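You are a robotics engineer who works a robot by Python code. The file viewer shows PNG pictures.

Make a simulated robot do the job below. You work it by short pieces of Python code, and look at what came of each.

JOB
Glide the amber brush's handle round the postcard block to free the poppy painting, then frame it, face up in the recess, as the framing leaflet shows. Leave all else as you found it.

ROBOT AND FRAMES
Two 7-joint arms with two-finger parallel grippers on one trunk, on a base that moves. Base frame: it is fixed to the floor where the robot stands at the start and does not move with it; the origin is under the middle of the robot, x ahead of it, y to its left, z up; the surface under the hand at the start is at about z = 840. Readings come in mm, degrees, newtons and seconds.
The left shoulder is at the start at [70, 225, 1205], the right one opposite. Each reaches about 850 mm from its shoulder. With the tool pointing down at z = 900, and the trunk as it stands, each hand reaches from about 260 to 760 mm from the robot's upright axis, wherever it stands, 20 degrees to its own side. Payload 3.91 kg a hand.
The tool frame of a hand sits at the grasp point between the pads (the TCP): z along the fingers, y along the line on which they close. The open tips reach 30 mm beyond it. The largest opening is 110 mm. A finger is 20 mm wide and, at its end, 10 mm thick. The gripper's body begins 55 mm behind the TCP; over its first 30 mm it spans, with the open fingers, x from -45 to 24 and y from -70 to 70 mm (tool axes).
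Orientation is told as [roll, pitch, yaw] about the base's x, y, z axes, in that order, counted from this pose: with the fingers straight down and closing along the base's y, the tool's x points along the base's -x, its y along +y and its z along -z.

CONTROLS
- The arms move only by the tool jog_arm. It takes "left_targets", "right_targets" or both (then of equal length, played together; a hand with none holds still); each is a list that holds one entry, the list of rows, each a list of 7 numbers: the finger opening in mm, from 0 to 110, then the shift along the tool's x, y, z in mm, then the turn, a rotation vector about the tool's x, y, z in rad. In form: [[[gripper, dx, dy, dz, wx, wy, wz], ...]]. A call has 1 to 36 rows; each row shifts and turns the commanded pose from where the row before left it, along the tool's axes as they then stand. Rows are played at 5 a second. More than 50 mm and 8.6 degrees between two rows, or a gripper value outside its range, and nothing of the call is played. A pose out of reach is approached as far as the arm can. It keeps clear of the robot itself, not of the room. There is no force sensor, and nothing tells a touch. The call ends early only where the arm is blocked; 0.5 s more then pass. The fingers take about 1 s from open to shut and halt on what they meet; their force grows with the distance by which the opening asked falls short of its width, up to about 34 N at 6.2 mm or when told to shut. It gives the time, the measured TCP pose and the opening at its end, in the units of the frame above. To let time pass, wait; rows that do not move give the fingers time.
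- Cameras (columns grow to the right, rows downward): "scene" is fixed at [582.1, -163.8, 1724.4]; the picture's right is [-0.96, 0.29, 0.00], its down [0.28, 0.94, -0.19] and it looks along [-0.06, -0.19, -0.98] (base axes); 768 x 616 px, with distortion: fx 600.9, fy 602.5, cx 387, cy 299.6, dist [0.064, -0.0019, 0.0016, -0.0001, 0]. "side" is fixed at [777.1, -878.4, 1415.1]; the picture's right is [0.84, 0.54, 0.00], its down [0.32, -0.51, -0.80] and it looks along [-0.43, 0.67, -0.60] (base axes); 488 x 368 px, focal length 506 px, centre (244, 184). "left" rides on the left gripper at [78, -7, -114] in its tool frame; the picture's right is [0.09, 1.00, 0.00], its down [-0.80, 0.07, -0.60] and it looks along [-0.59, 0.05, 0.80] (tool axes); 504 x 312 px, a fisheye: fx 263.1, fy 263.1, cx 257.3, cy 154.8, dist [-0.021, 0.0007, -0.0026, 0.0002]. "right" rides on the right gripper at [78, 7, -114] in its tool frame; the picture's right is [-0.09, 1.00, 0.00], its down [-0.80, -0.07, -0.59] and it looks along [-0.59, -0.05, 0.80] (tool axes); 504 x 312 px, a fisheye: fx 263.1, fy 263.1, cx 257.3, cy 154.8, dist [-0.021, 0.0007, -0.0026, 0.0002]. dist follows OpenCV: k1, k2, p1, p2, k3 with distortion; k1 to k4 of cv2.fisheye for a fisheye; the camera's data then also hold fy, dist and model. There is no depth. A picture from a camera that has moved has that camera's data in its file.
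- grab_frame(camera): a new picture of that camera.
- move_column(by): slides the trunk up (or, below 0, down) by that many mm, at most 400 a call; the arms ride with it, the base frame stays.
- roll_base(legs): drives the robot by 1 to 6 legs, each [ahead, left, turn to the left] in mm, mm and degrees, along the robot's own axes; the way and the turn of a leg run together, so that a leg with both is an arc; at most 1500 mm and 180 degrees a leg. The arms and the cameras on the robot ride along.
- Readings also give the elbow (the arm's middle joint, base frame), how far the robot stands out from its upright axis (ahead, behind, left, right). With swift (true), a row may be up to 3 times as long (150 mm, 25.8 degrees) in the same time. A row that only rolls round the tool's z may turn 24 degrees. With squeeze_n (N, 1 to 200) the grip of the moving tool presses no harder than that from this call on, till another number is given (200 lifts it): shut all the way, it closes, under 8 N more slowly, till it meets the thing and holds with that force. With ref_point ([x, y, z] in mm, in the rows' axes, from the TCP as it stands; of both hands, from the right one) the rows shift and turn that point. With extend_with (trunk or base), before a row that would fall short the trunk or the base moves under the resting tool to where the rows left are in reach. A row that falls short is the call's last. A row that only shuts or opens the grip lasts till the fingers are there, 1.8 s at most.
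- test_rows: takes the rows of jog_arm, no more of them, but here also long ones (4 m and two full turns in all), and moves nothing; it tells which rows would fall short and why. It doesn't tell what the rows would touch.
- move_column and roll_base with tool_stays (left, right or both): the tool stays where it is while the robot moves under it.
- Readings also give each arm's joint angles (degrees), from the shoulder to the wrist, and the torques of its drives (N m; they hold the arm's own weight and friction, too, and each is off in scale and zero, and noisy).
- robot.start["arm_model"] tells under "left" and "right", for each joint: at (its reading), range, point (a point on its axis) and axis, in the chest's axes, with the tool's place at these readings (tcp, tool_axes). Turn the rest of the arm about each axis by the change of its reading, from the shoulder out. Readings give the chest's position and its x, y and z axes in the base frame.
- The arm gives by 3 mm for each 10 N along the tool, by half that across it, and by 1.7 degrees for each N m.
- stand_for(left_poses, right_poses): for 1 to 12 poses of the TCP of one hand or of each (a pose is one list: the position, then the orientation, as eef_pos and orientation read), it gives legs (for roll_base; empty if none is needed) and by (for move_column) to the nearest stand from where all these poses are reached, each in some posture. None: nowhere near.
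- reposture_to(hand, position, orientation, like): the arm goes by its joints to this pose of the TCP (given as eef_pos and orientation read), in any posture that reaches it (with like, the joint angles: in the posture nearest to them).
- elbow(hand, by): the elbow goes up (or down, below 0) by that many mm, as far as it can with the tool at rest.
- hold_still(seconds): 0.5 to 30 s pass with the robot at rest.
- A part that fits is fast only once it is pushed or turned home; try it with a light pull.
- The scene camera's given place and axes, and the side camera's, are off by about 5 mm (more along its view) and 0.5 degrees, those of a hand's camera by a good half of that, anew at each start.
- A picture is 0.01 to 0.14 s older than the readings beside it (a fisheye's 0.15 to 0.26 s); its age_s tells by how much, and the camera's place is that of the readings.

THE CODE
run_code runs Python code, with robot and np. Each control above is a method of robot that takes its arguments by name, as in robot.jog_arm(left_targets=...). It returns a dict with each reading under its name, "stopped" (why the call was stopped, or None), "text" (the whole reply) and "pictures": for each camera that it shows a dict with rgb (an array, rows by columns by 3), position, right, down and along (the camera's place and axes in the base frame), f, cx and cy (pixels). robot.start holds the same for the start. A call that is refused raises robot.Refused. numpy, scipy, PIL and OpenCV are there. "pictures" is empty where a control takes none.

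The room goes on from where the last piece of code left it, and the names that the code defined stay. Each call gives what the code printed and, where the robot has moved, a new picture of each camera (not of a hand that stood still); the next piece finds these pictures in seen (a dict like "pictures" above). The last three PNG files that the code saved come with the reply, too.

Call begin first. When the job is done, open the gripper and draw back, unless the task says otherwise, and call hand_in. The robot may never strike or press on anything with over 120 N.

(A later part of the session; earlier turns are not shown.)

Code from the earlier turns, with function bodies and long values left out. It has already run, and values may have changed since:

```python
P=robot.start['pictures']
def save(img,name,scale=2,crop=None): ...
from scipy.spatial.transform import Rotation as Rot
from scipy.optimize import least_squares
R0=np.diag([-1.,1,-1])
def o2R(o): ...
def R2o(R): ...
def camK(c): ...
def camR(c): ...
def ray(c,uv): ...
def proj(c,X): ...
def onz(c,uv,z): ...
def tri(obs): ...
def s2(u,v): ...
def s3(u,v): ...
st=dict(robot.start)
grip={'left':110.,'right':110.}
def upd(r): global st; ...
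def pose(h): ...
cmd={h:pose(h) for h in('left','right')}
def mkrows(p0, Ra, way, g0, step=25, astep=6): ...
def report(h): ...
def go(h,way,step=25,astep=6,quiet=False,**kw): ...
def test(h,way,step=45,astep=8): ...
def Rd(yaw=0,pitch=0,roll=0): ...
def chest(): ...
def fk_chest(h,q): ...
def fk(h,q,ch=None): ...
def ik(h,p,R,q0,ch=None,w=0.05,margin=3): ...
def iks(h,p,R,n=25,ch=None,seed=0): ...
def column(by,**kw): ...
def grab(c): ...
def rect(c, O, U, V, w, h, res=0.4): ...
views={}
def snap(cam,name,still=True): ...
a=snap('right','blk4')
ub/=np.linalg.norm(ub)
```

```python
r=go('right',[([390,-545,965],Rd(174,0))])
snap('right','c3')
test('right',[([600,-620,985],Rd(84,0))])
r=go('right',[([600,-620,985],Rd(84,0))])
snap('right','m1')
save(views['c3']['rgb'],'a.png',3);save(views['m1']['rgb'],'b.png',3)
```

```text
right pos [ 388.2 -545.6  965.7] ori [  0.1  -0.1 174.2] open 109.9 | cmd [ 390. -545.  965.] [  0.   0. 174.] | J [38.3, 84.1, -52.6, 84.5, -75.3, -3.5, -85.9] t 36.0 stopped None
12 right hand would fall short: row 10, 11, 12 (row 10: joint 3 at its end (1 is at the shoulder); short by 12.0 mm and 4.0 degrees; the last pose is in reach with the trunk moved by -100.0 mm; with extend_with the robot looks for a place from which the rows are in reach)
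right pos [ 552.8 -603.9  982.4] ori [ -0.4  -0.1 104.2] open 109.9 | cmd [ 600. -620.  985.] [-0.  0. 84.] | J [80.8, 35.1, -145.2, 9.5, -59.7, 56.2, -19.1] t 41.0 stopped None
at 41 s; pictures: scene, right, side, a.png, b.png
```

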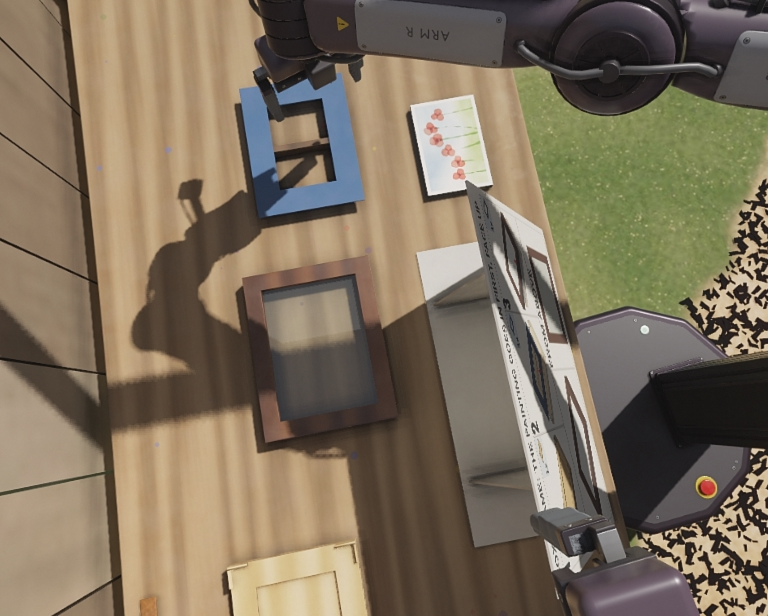

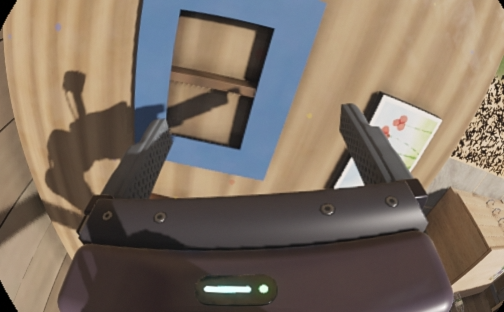

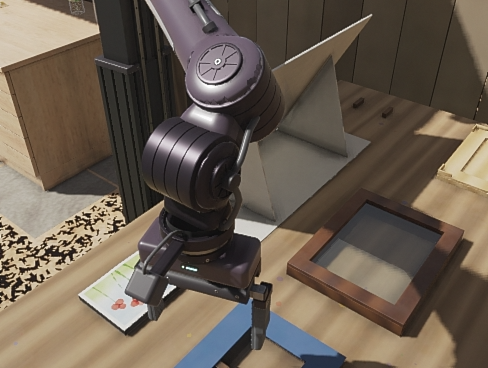

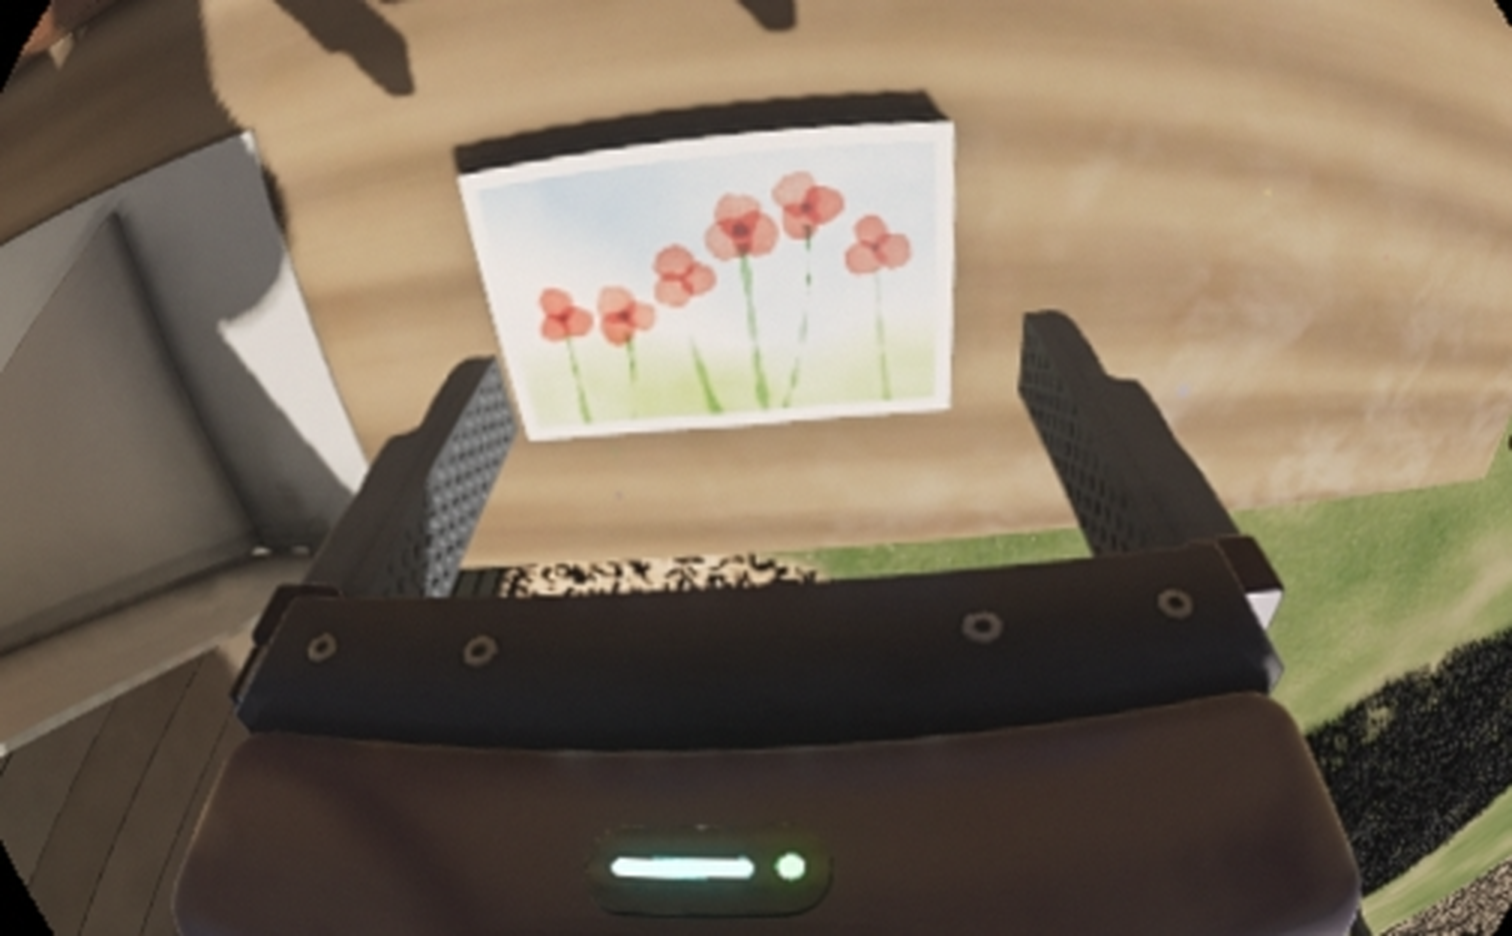

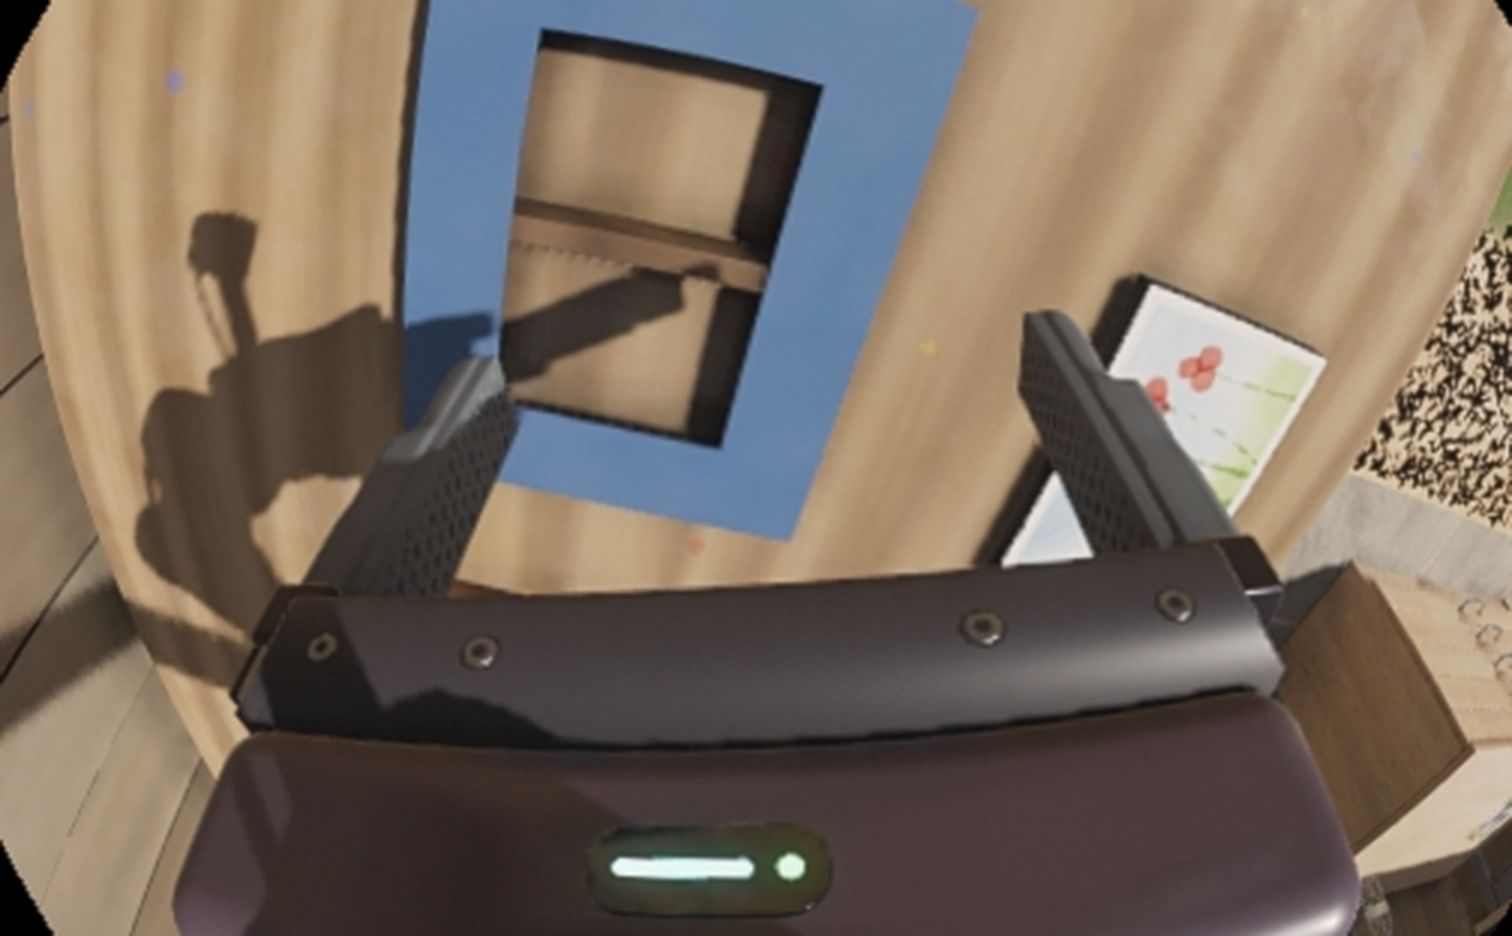

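```python
print(r['text'])
cmd['right']=pose('right')
def go(h,way,step=25,astep=6,quiet=False,force=False,**kw):
    rows,p,R,g=mkrows(*cmd[h],way,grip[h],step,astep)
    if not force:
        rr,_,_,_=mkrows(*cmd[h],[w[:3] for w in way],grip[h],45,8)
        if len(rr)>36: rr,_,_,_=mkrows(*cmd[h],[w[:3] for w in way],grip[h],200,30)
        t=robot.test_rows(**{h+'_targets':[rr[:36]]})['text']
        if 'every row is in reach' not in t: raise RuntimeError('NOT MOVED: '+t)
    r=None
    for i in range(0,len(rows),36):
        r=upd(robot.jog_arm(**{h+'_targets':[rows[i:i+36]]},**kw))
        if r['stopped'] or 'short' in r['text']:
            cmd[h]=pose(h); grip[h]=g; report(h); raise RuntimeError('STOPPED '+r['text'])
    cmd[h]=(p,R); grip[h]=g
    if not quiet: report(h)
    return r
r=go('right',[([450,-560,1020],Rd(100,0))])
# block corners: NL (near-left, +y), NR (near-right), FL, FR tops; gap corners
obs={
'c1':{'NR':s3(624,75),'NL':s3(1121,103),'FR':s3(642,369)},
'c2':{'FR':s3(625,142),'NR':s3(960,119),'FL':s3(689,524),'NL':s3(944,510)},
'c3':{'FL':s3(459,178),'FR':s3(954,122),'NL':s3(528,440),'NR':s3(950,408)},
'blk1':{'NR':s3(509,292),'NL':s3(1049,246),'FR':s3(595,502),'FL':s3(1005,471)},
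'm1':{'FR':s3(1152,283),'NR':s3(1326,359)},
}
for k in['NR','NL','FR','FL']:
    print(k,tri([(views[v],o[k]) for v,o in obs.items() if k in o]))
```

```text
time: 41.0
left_eef_pos: [500.4, -10.7, 1338.9]
left_orientation: [0.1, 0.2, -0.1]
left_opening: 110.1
left_joint angles: [157.0, -7.3, -143.6, 81.5, -29.5, 73.6, -172.3]
left_joint torques: [11.7, 5.95, 1.03, -8.42, 0.14, 0.08, 0.06]
left_elbow: [199.8, 175.9, 1605.3]
right_eef_pos: [552.8, -603.9, 982.4]
right_orientation: [-0.4, -0.1, 104.2]
right_opening: 109.9
right_joint angles: [80.8, 35.1, -145.2, 9.5, -59.7, 56.2, -19.1]
right_joint torques: [18.63, 2.69, 0.44, -9.18, 0.14, 0.01, -0.04]
right_elbow: [314.9, -387.0, 1279.0]
right hand out of reach, approached as far as the arm can: row 12 (row 12: joint 3 at its end (1 is at the shoulder); short by 6.0 mm and 2.0 degrees)
right joints allow a turn about the tool's z of: [190.0, -160.0]
trunk travel left (down, up): [-830.0, 110.0]
robot x, y, heading: [2.2, 0.5, -0.1]
stands out: [623.0, 265.0, 283.0, 705.0]
chest position: [5.5, -3.5, 1336.2]
chest axes: [[1.0, 0.0, -0.0042], [0.0, 1.0, 0.0026], [0.0042, -0.0026, 1.0]]
right pos [ 446.5 -557.7 1018.3] ori [ -0.5   0.2 100.4] open 109.9 | cmd [ 450. -560. 1020.] [  0.   0. 100.] | J [104.4, 75.2, -118.4, 74.2, -76.3, 7.1, -11.2] t 43.3 stopped None
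NR (array([ 316.9, -595.8,  856.6]), [4.2, 1.3, 4.6, 3.1, 2.3])
NL (array([ 332. , -449.9,  857.4]), [3.2, 1.5, 4.4, 3.8])
FR (array([ 414.6, -606.1,  856.6]), [3.4, 1.9, 5.5, 2.6, 3.0])
FL (array([ 428.2, -459.4,  858.1]), [2.3, 4.0, 2.5])
at 43 s; pictures: scene, right, side
```

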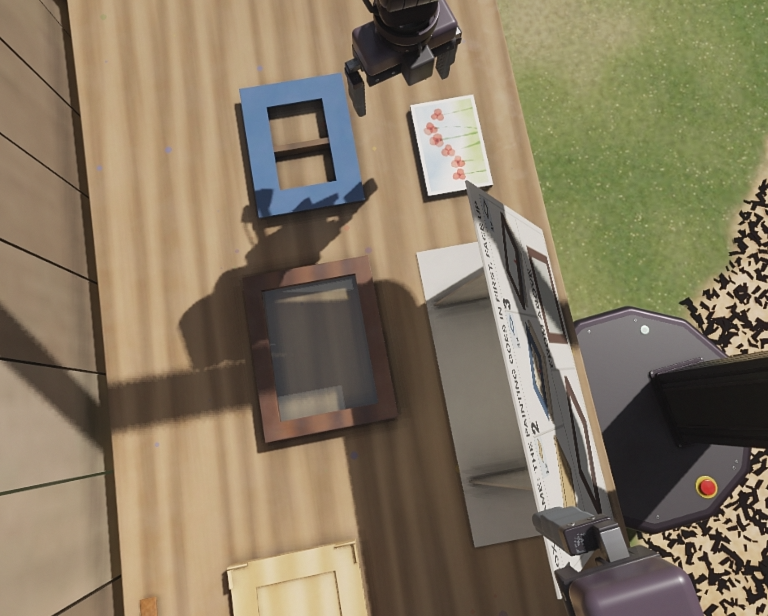

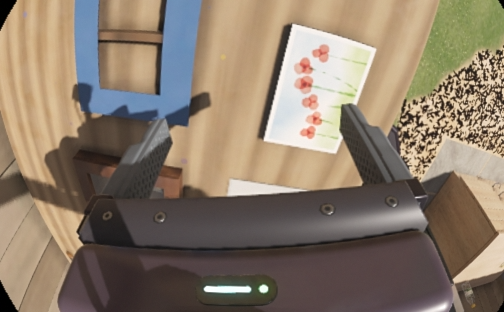

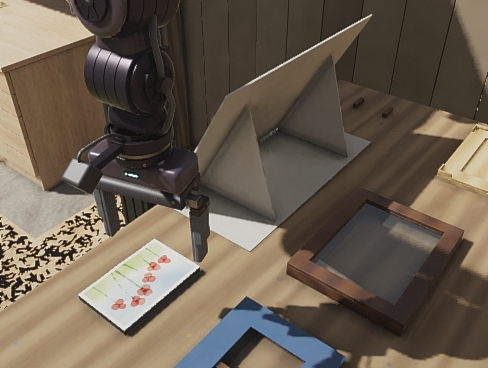

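```python
def z6(u,v,x0,y0,s): return ((u+.5)/s-.5+x0,(v+.5)/s-.5+y0)
def flip(uv): return (503-uv[0],311-uv[1])
obs['blk2']={'NR':z6(0,176,150,60,6),'NL':z6(1295,66,150,60,6),'FR':z6(243,443,150,60,6),'FL':z6(1118,373,150,60,6)}
obs['blk3']={'NL':flip(z6(70,431,120,170,6)),'NR':flip(z6(1423,318,120,170,6)),'FR':flip(z6(1157,238,120,170,6)),'FL':flip(z6(282,312,120,170,6))}
mount={'right':np.zeros(6),'left':np.zeros(6),'scene':np.zeros(6),'side':np.zeros(6)}
def cor(c,m=None,name=None):
    name=name or c.get('hand') or c.get('name')
    m=mount[name] if m is None else m
    R=camR(c); d=dict(c); d['position']=np.array(c['position'])+R.T@m[:3]
    R2=Rot.from_rotvec(np.radians(m[3:])).as_matrix()@R
    d['right'],d['down'],d['along']=R2; return d
def rectpts(cx,cy,yaw,w,l,z):
    # w along x, l along y ; NR,NL,FL,FR
    c,s=np.cos(np.radians(yaw)),np.sin(np.radians(yaw))
    return np.array([[cx+c*a-s*b,cy+s*a+c*b,z] for a,b in[(-w/2,-l/2),(-w/2,l/2),(w/2,l/2),(w/2,-l/2)]])
nm=['NR','NL','FL','FR']
def f(x):
    C=dict(zip(nm,rectpts(*x[6:12]))); res=[]
    for v,o in obs.items():
        c=cor(views[v],x[:6])
        for k,uv in o.items(): res+=list(proj(c,C[k])[0]-uv)
    return np.r_[res,x[:3]/3*.5,x[3:6]/.3*.5]
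s=least_squares(f,np.r_[np.zeros(6),373,-528,-6,100,148,857])
print(np.round(s.x,2).tolist()); print(np.round(s.fun,1))
mount['right']=s.x[:6].copy(); BLK=s.x[6:].copy()
```

```text
[3.09, -0.66, -3.23, -0.38, 0.12, -0.21, 371.76, -526.98, -6.06, 99.87, 150.75, 853.01]
[ 0.3 -0.5  0.  -0.7  0.4 -0.7  0.2  0.5 -0.7  1.   0.4  1.  -0.2  0.6  0.5 -0.7  0.1 -0.3  1.1 -0.3  0.4 -0.6 -0.3 -0.2  0.2  0.3  0.  -0.1 -0.1
  0.2 -0.6  0.2 -0.3 -0.1 -1.1  0.3  0.6  0.1 -0.  -0.4  0.3 -0.1 -0.1  0.   0.3  0.5 -1.  -0.3 -0.6  0.   0.5 -0.1 -0.5 -0.6  0.2 -0.3]
at 43 s; pictures: none, as the robot has not moved
```

```python
a=snap('left','L1',still=False)
save(a['rgb'],'a.png',3)
S=views['S0']
print('column foot',[onz(S,[(660,372),(680,445)],z) for z in(250,300,350)])
c=cor(views['c3']); print('near edge',onz(c,[s3(800,552),s3(1200,515),s3(1490,478)],841))
c=cor(views['c1']); print('right edge',onz(c,[s3(5,275),s3(100,500),s3(235,720)],841))
print('column side view',ray(views['D0'],[(135,65),(148,200),(100,65)]))
```

```text
column foot [array([[-81.3, -85.5, 250. ],
       [-61. ,  84.9, 250. ]]), array([[-58.8, -88.2, 300. ],
       [-39.1,  76.5, 300. ]]), array([[-36.3, -90.9, 350. ],
       [-17.3,  68. , 350. ]])]
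near edge [[ 246.8 -531.3  841. ]
 [ 228.2 -711.5  841. ]
 [ 204.6 -925.3  841. ]]
right edge [[ 316.4 -933.4  841. ]
 [ 456.4 -943.8  841. ]
 [ 652.6 -963.3  841. ]]
column side view [[-0.7  0.6 -0.4]
 [-0.6  0.5 -0.6]
 [-0.7  0.6 -0.4]]
at 43 s; pictures: a.png
```

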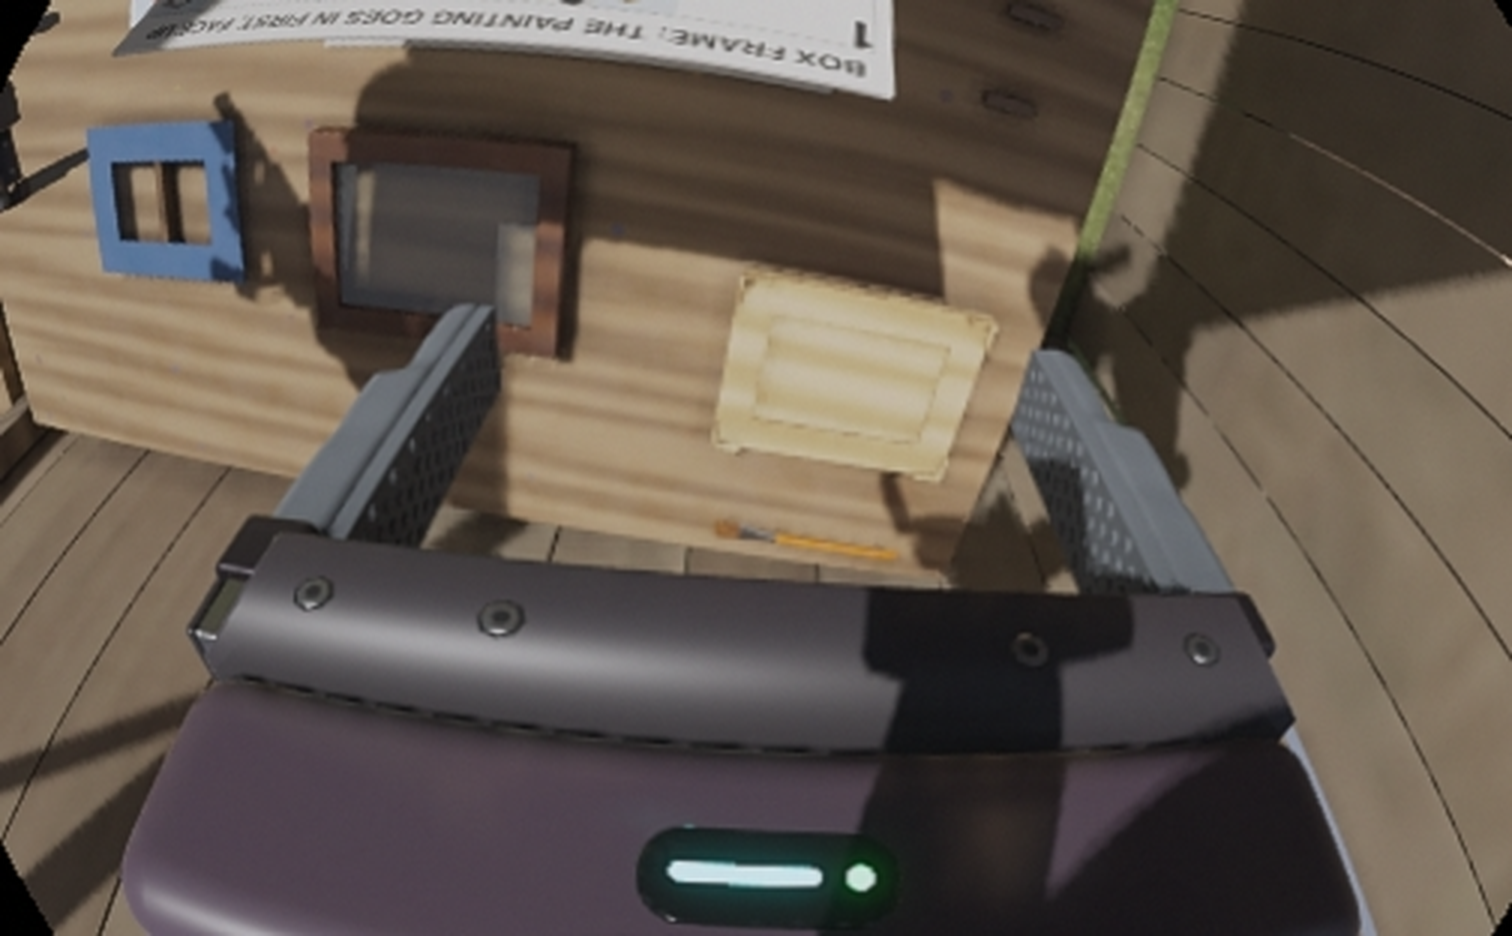

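```python
a=views['L1']
print('wall foot',onz(a,[s3(1175,5),s3(1140,130),s3(1090,270)],0))
print('table left',onz(a,[s3(1152,5),s3(1115,130),s3(1075,260),s3(945,585)],841))
print('table far',onz(a,[s3(35,422),s3(300,478),s3(560,525),s3(800,562)],841))
print('brush',onz(a,[s3(713,527),s3(742,531),s3(775,538),s3(900,555)],845))
Rc=P['right']
for R in [Rd(84,0),Rd(-96,0),o2R([0,-25,0])@Rot.from_rotvec([0,0,-np.pi/2]).as_matrix(),o2R([0,-35,0])@Rot.from_rotvec([0,0,-np.pi/2]).as_matrix()]:
    for h in('left','right'):
        r=robot.stand_for(**{h+'_poses':[[965,110,872,*map(float,R2o(R))]]}); print(h,R2o(R),r['text'])
```

```text
wall foot [[344.1 748.1   0. ]
 [616.4 727.5   0. ]
 [933.5 693.5   0. ]]
table left [[ 396.   285.   841. ]
 [ 509.7  274.2  841. ]
 [ 631.2  266.   841. ]
 [1022.8  230.3  841. ]]
table far [[ 884.3 -987.5  841. ]
 [ 935.3 -503.1  841. ]
 [ 969.6 -192.   841. ]
 [ 998.5   64.1  841. ]]
brush [[953.4 -30.2 845. ]
 [956.2  -0.3 845. ]
 [962.9  34.2 845. ]
 [976.9 168.7 845. ]]
left [ 0.  0. 84.] legs: [[675.0, 375.0, 0.0], [0.0, 0.0, -15.0]]
by: -200.0
right [ 0.  0. 84.] legs: [[675.0, 375.0, 0.0], [0.0, 0.0, -15.0]]
by: 0.0
left [  0.   0. -96.] legs: [[675.0, 375.0, 0.0], [0.0, 0.0, -15.0]]
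by: -200.0
right [  0.   0. -96.] legs: [[675.0, 375.0, 0.0], [0.0, 0.0, -15.0]]
by: 0.0
left [-25.   0.  90.] legs: [[300.0, -75.0, 0.0], [0.0, 0.0, -15.0]]
by: 0.0
right [-25.   0.  90.] legs: [[150.0, 0.0, 0.0], [0.0, 0.0, 60.0]]
by: -200.0
left [-35.   0.  90.] legs: [[300.0, -75.0, 0.0], [0.0, 0.0, -15.0]]
by: 0.0
right [-35.   0.  90.] legs: [[150.0, 0.0, 0.0], [0.0, 0.0, 60.0]]
by: -200.0
at 43 s; pictures: scene, side
```

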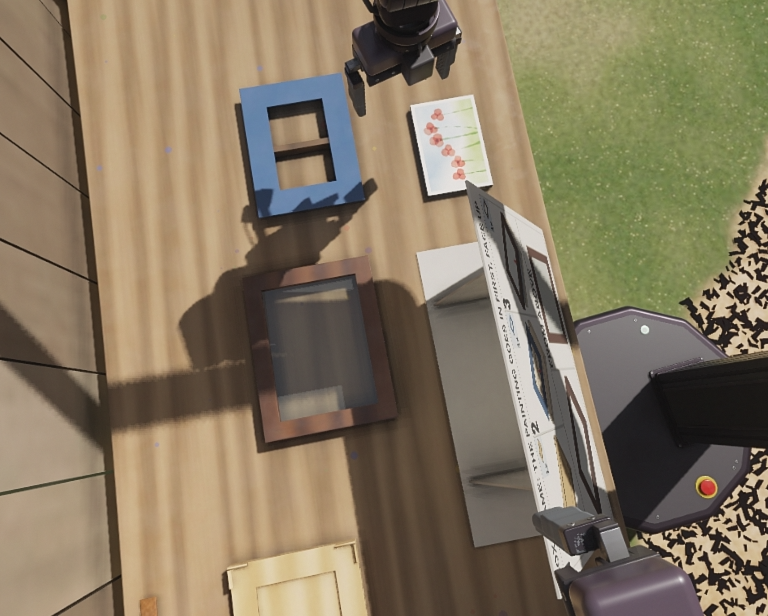

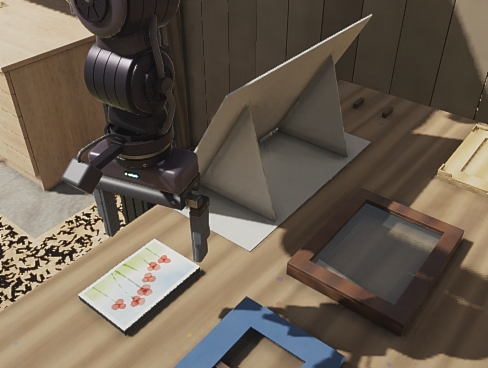

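```python
way=[([300,-600,1020],Rd(70,0)),([130,-660,980],Rd(50,-10)),([120,-660,800],Rd(50,-20))]
test('right',way)
```

```text
14 every row is in reach
at 43 s; pictures: scene, side
```

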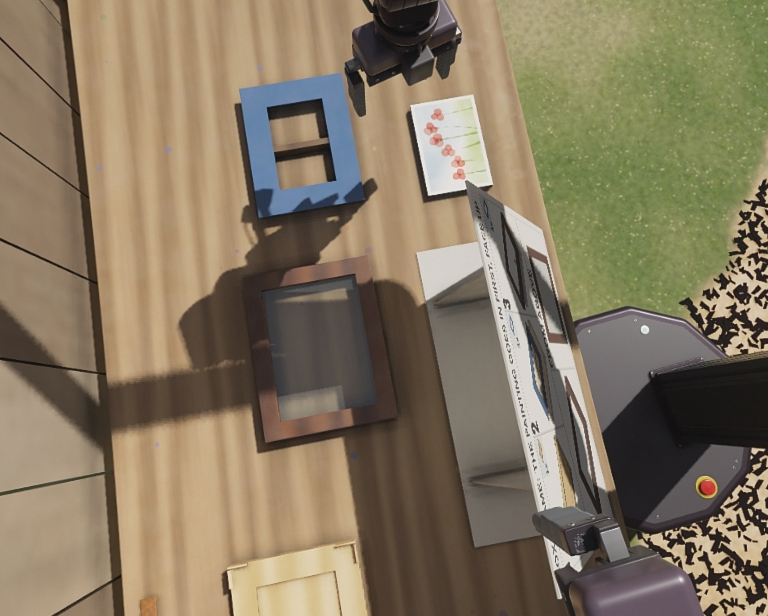

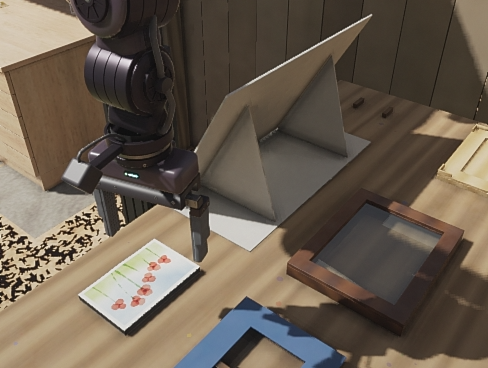

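```python
r=go('right',way,step=35)
a=snap('right','u1'); save(a['rgb'][::-1,::-1],'a.png',3)
```

```text
right pos [ 118.1 -658.3  796.8] ori [ -0.4 -19.8  50.2] open 109.9 | cmd [ 120. -660.  800.] [  0. -20.  50.] | J [29.4, 78.6, -140.3, 50.1, 44.3, 35.1, 71.4] t 48.0 stopped None
at 49 s; pictures: scene, right, side, a.png
```

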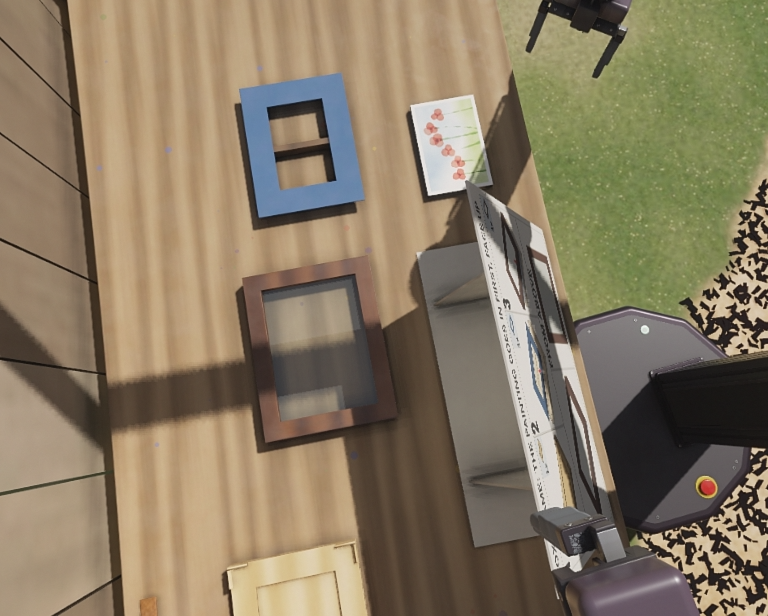

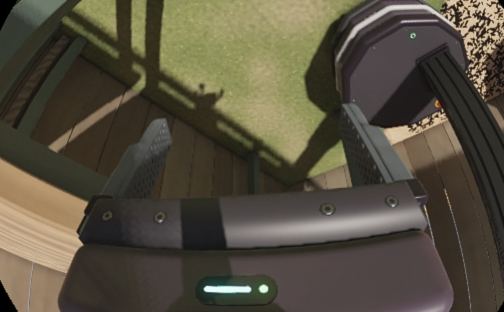

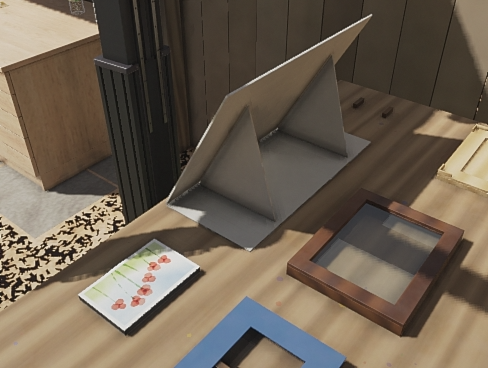

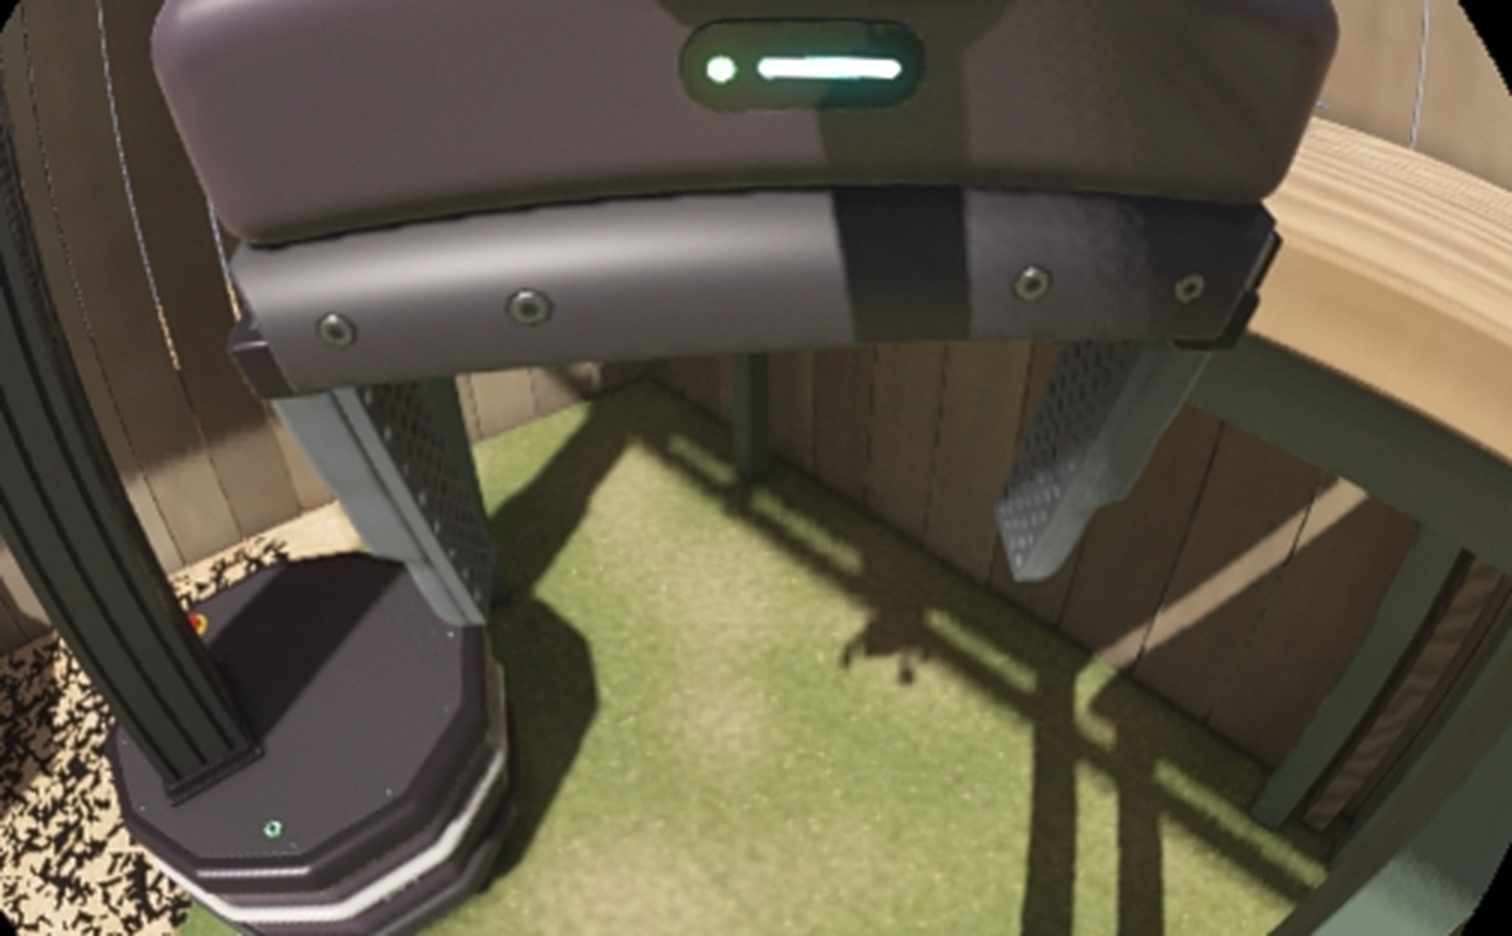

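```python
c=cor(views['u1'])
print('back fence',onz(c,[flip(s3(*p)) for p in[(650,383),(860,510),(1060,627),(1240,742)]],0))
print('legs far',onz(c,[flip(s3(*p)) for p in[(750,485),(1270,825)]],0))
print('near-left leg',onz(c,[flip(s3(*p)) for p in[(495,612),(510,600)]],0))
print('left fence',onz(c,[flip(s3(*p)) for p in[(480,440),(250,535),(30,645)]],0))
print('base rim',onz(c,[flip(s3(*p)) for p in[(400,565),(478,630),(478,700),(410,820),(310,875),(190,870)]],250))
r=go('right',[([130,-660,1000],Rd(50,-10)),([200,-600,1130],Rd(50,0))],step=35)
```

```text
back fence [[1056.3  624.6    0. ]
 [ 996.   -60.     0. ]
 [ 969.4 -498.8    0. ]
 [ 933.4 -853.7    0. ]]
legs far [[ 915.   146.6   -0. ]
 [ 818.3 -952.1    0. ]]
near-left leg [[367.3 198.1   0. ]
 [402.2 205.1   0. ]]
left fence [[ 627.3  711.3    0. ]
 [  66.3  781.5    0. ]
 [-530.3  824.2    0. ]]
base rim [[ 220.8  100.5  250. ]
 [ 241.4  -81.3  250. ]
 [ 185.7 -174.2  250. ]
 [  49.3 -260.3  250. ]
 [ -69.  -253.8  250. ]
 [-191.  -171.5  250. ]]
right pos [ 198.3 -598.5 1129.1] ori [-0.1  0.4 49.9] open 109.9 | cmd [ 200. -600. 1130.] [ 0. -0. 50.] | J [35.5, 134.8, -62.4, 111.1, -61.0, 26.1, 32.7] t 51.4 stopped None
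at 51 s; pictures: scene, right, side
```

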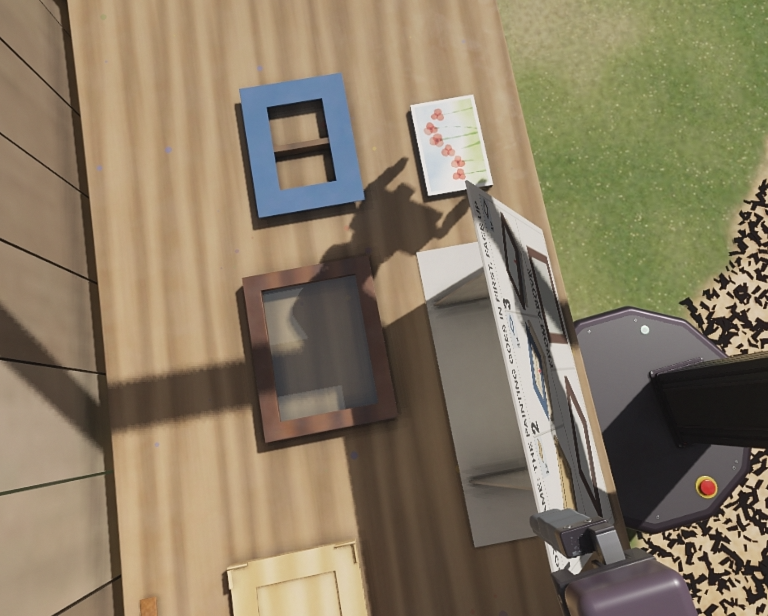

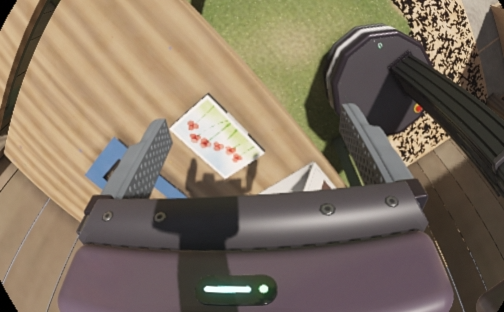

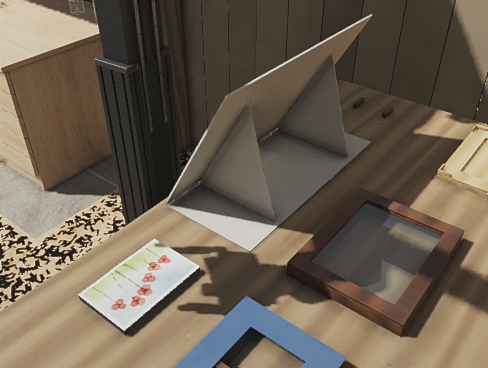

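```python
c=cor(views['u1'])
print('col foot',tri([(c,flip(s3(262,752))),(S,(651,373))]), tri([(c,flip(s3(172,803))),(S,(703,358))]))
def chest_at(x,y,hd,z): return np.array([x+2,y-4,z],float),Rot.from_euler('z',hd,degrees=True).as_matrix()
def Rz(a): return Rot.from_euler('z',a,degrees=True).as_matrix()
def Ry(a): return Rot.from_euler('y',a,degrees=True).as_matrix()
def Rx(a): return Rot.from_euler('x',a,degrees=True).as_matrix()
for tilt in(15,25):
  for yaw in (90,-90):
    R=Rz(-6)@Ry(-tilt)@Rz(yaw)@R0
    p=np.array([968,100,843.])-30*R[:,2]
    ch=chest_at(235,-130,-10,1220)
    sol=iks('left',p,R,16,ch)
    print(tilt,yaw,len(sol))
    for m,q in sol[:4]: print('   ',round(m),q,fk('left',q,ch)[2][3])
```

```text
col foot (array([-53.6, -90.1, 263.6]), [0.2, 0.2]) (array([-180.8,  -89.8,  265.6]), [0.5, 0.9])
15 90 7
    17 [ 91.   -5.8 119.7  46.9  56.7  10.6 -44. ] [ 635.1   13.8 1216.3]
    15 [ 55.5  25.3 -15.6  39.8 -68.6 -59.7 155.2] [ 596.2  158.9 1081.3]
    15 [ 80.1  -8.1  89.5  39.8  68.4 -12.  -25.3] [ 628.8    5.6 1169.6]
    9 [  84.5   33.6 -101.8   44.1  -62.     3.  -162.9] [ 622.9  181.2 1191.2]
15 -90 8
    29 [  41.2    5.9   11.    59.1   10.9  -85.8 -109.5] [ 556.2   76.  1009.2]
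    16 [ 77.5  33.7 -82.6  40.6 -67.6  -9.4   7.6] [ 619.   182.1 1166.5]
    15 [ 82.7  -7.9  96.9  41.3  66.4  -6.2 150.6] [ 630.7    6.2 1180.2]
    14 [ 72.4  33.  -67.7  38.6 -70.2 -19.8   0.8] [ 615.5  180.5 1148.4]
25 90 7
    20 [  96.3   40.4 -127.3   65.8  -40.2    3.2 -143.9] [ 608.2  217.2 1234.3]
    14 [  83.    44.7 -100.7   62.9  -51.    -7.2 -157.9] [ 597.5  233.8 1188.7]
    11 [ 44.9  32.2 -20.   58.5 -63.2 -50.9 160.8] [ 561.1  196.5 1051.2]
    5 [ 80.2 -18.1  94.8  60.4  58.1 -19.  -34.1] [ 611.3  -44.2 1169.7]
25 -90 10
    34 [ 33.4  11.2  12.9  67.7 -31.4 -76.3 -70.2] [528.3 109.1 986.1]
    31 [  91.    42.8 -116.2   64.6  -45.2   -1.    29.9] [ 603.7  226.3 1215.2]
    28 [ 73.4  45.2 -82.4  61.2 -56.2 -15.2  13.6] [ 590.   236.7 1158. ]
    27 [  32.8    4.1   15.3   70.4   -0.2  -78.7 -101.9] [522.4  73.5 979.6]
at 51 s; pictures: none, as the robot has not moved
```

```python
D0=P['side']
def f(x): return np.r_[proj(D0,[x[0],-4-x[2],x[1]])[0]-(180,41),proj(D0,[x[0],-4+x[2],x[1]])[0]-(234,18)]
s=least_squares(f,[100,1100,80]); print('chest lower front x,z,halfwidth',s.x,s.fun)
tp=np.array([520,220,1220.]); tR=Rz(-6)@Ry(-15)@Rz(-90)@R0
q,e=ik('left',tp,tR,[95,60,-110,100,-50,0,25]); print(q,e)
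q0=np.array(st['left_joint angles'])
for t in np.linspace(0,1,9):
    p,R,pts=fk('left',q0+(q-q0)*t); print(p,R[:,2].round(2).tolist(),pts[3])
```

```text
chest lower front x,z,halfwidth [ 128.5 1024.2   97. ] [ 0.9  1.7 -1.  -1.9]
[ 124.9   47.4 -109.6  103.8  -81.    12.8   49.4] 0.04143527695358854
[ 497.3   -5.9 1341. ] [0.0, 0.0, -1.0] [ 202.6  174.3 1601.5]
[ 507.3    4.8 1323.2] [0.02, -0.08, -1.0] [ 221.6  208.8 1595.6]
[ 515.7   20.  1306.7] [0.05, -0.14, -0.99] [ 238.1  243.6 1585. ]
[ 522.4   40.2 1291. ] [0.08, -0.18, -0.98] [ 251.6  278.3 1570.1]
[ 527.3   65.6 1275.8] [0.12, -0.19, -0.97] [ 261.2  312.3 1551.5]
[ 530.    96.5 1261.1] [0.16, -0.18, -0.97] [ 266.4  345.2 1529.9]
[ 530.2  132.6 1246.8] [0.2, -0.15, -0.97] [ 266.7  376.6 1506. ]
[ 527.1  174.  1232.9] [0.23, -0.1, -0.97] [ 261.8  406.  1480.9]
[ 520.  220. 1220.] [0.26, -0.03, -0.97] [ 251.8  433.  1455.3]
at 51 s; pictures: none, as the robot has not moved
```

```python
def repost(h,p,R,like=None):
    kw=dict(hand=h,position=[float(v) for v in p],orientation=[float(v) for v in R2o(R)])
    if like is not None: kw['like']=[float(v) for v in like]
    r=upd(robot.reposture_to(**kw)); cmd[h]=(np.array(p,float),R); report(h); print('elbow',st[h+'_elbow']); return r
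tp=np.array([540,220,1220.]); tR=Rz(-6)@Ry(-25)@Rz(-90)@R0
q,e=ik('left',tp,tR,[100,60,-105,105,-60,0,30]); print(q,e)
r=repost('left',tp,tR,q)
```

```text
[116.1  52.5 -99.1 107.2 -80.   -0.2  49.1] 0.02493493591763756
left pos [ 538.5  220.6 1219.4] ori [ 24.9   0.1 -95.9] open 110.1 | cmd [ 540.  220. 1220.] [ 25.  -0. -96.] | J [118.9, 52.8, -101.6, 108.0, -79.2, 1.2, 49.6] t 56.4 stopped None
elbow [243.7, 451.7, 1424.1]
at 56 s; pictures: scene, left, side
```

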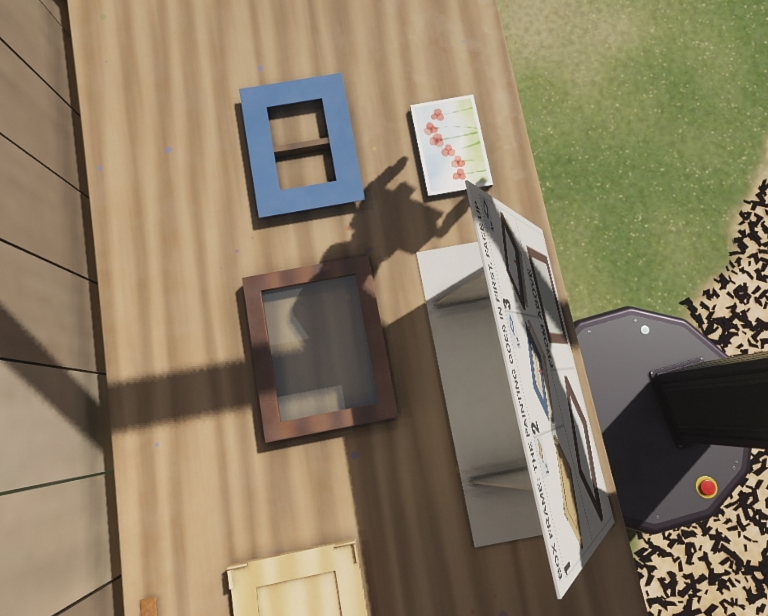

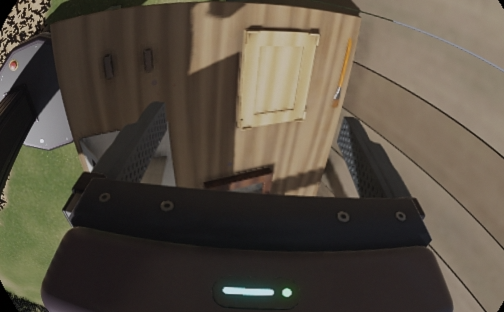

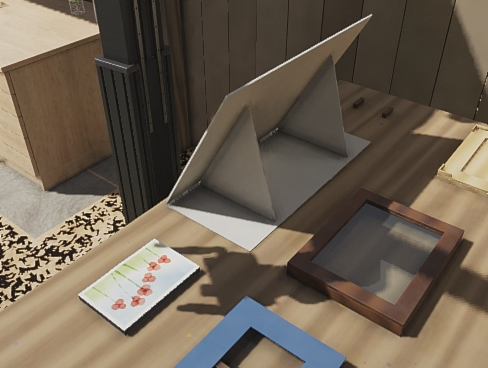

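```python
def drive(x,y,hd,via=(),**kw):
    cur=np.array(st['robot x, y, heading'],float); legs=[]
    for (tx,ty) in list(via)+[(x,y)]:
        d=Rz(-cur[2])@np.array([tx-cur[0],ty-cur[1],0]); 
        if np.hypot(d[0],d[1])>2: legs.append([float(d[0]),float(d[1]),0.])
        cur[:2]=tx,ty
    if abs(hd-cur[2])>0.5: legs.append([0.,0.,float(hd-cur[2])])
    r=upd(robot.roll_base(legs=legs,**kw))
    for h in('left','right'): cmd[h]=pose(h)
    print('base',st['robot x, y, heading'],'stopped',r['stopped'],'chest',st['chest position']); 
    if r['stopped']: raise RuntimeError(r['text'])
    return r
r=drive(235,-135,-6,via=[(0,-135)])
print(r['text'])
```

```text
base [228.0, -132.5, -5.6] stopped None chest [235.9, -135.7, 1333.9]
time: 60.6
left_eef_pos: [791.6, 32.1, 1220.7]
left_orientation: [24.9, 0.1, -101.7]
left_opening: 110.1
left_joint angles: [118.9, 52.7, -101.6, 108.0, -79.2, 1.2, 49.6]
left_joint torques: [13.35, -2.13, 8.52, -2.52, 0.59, -0.28, 0.02]
left_elbow: [516.4, 291.6, 1425.1]
right_eef_pos: [371.6, -751.3, 1128.6]
right_orientation: [-0.1, 0.2, 44.4]
right_opening: 109.9
right_joint angles: [35.4, 134.7, -62.3, 110.6, -61.1, 26.5, 32.4]
right_joint torques: [0.67, 12.42, 7.36, -5.84, 0.04, -0.02, -0.01]
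right_elbow: [151.9, -581.1, 1501.1]
trunk travel left (down, up): [-829.0, 111.0]
robot x, y, heading: [228.0, -132.5, -5.6]
stands out: [613.0, 265.0, 521.0, 679.0]
chest position: [235.9, -135.7, 1333.9]
chest axes: [[0.9953, -0.097, -0.0026], [0.097, 0.9953, 0.0017], [0.0025, -0.0019, 1.0]]
at 61 s; pictures: scene, right, left, side
```

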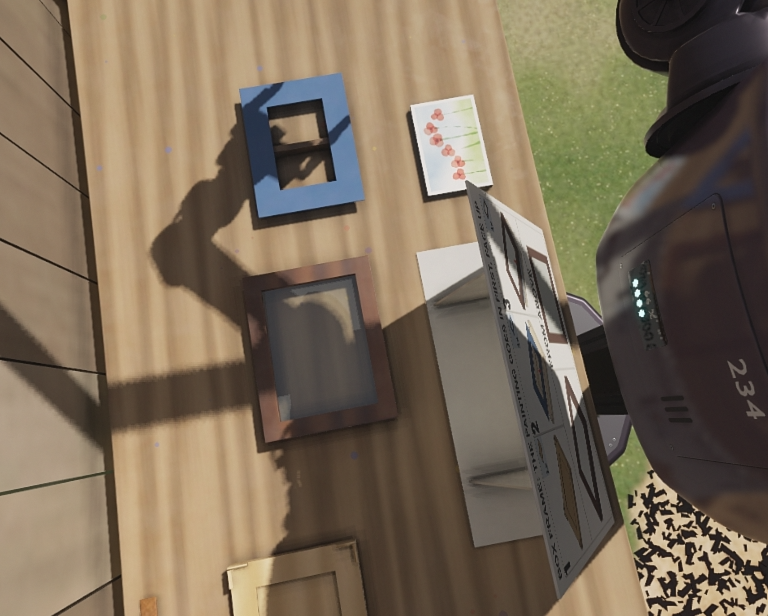

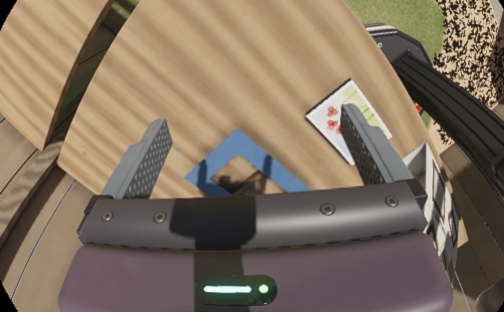

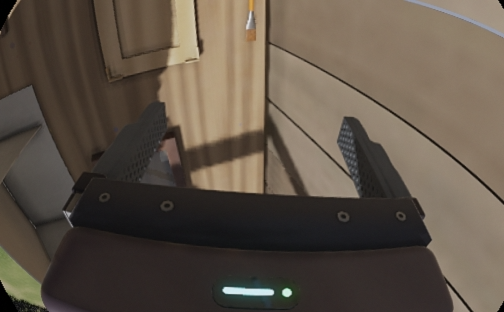

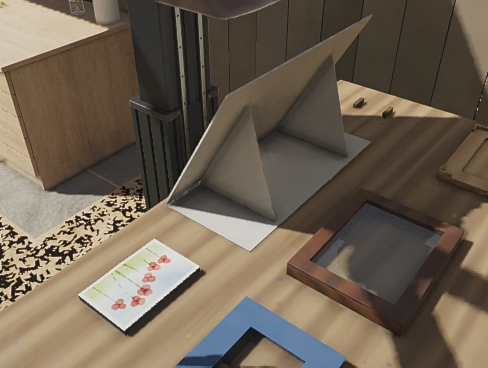

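```python
column(-55)
go('left',[([750,110,1100],Rd(-96,0)),([755,110,985],Rd(-96,0))])
snap('left','b1')
go('left',[([770,80,985],Rd(-6,0))])
snap('left','b2')
test('left',[([770,80,985],Rd(-96,0)),([765,75,985],Rd(-186,0))])
save(views['b1']['rgb'],'a.png',3);save(views['b2']['rgb'],'b.png',3)
```

```text
col [234.5, -135.7, 1279.6] None [-774.0, 166.0]
left pos [756.9 109.  986.1] ori [  0.2   0.3 -96. ] open 110.1 | cmd [755. 110. 985.] [  0.   0. -96.] | J [111.6, 49.7, -125.9, 96.8, -69.4, 11.1, 44.4] t 64.3 stopped None
left pos [772.   77.8 985.1] ori [ 0.1 -0.2 -5.6] open 110.1 | cmd [770.  80. 985.] [ 0.  0. -6.] | J [104.8, 45.6, -117.1, 91.9, -73.1, 9.5, 135.2] t 68.3 stopped None
24 every row is in reach
at 69 s; pictures: scene, right, left, side, a.png, b.png
```

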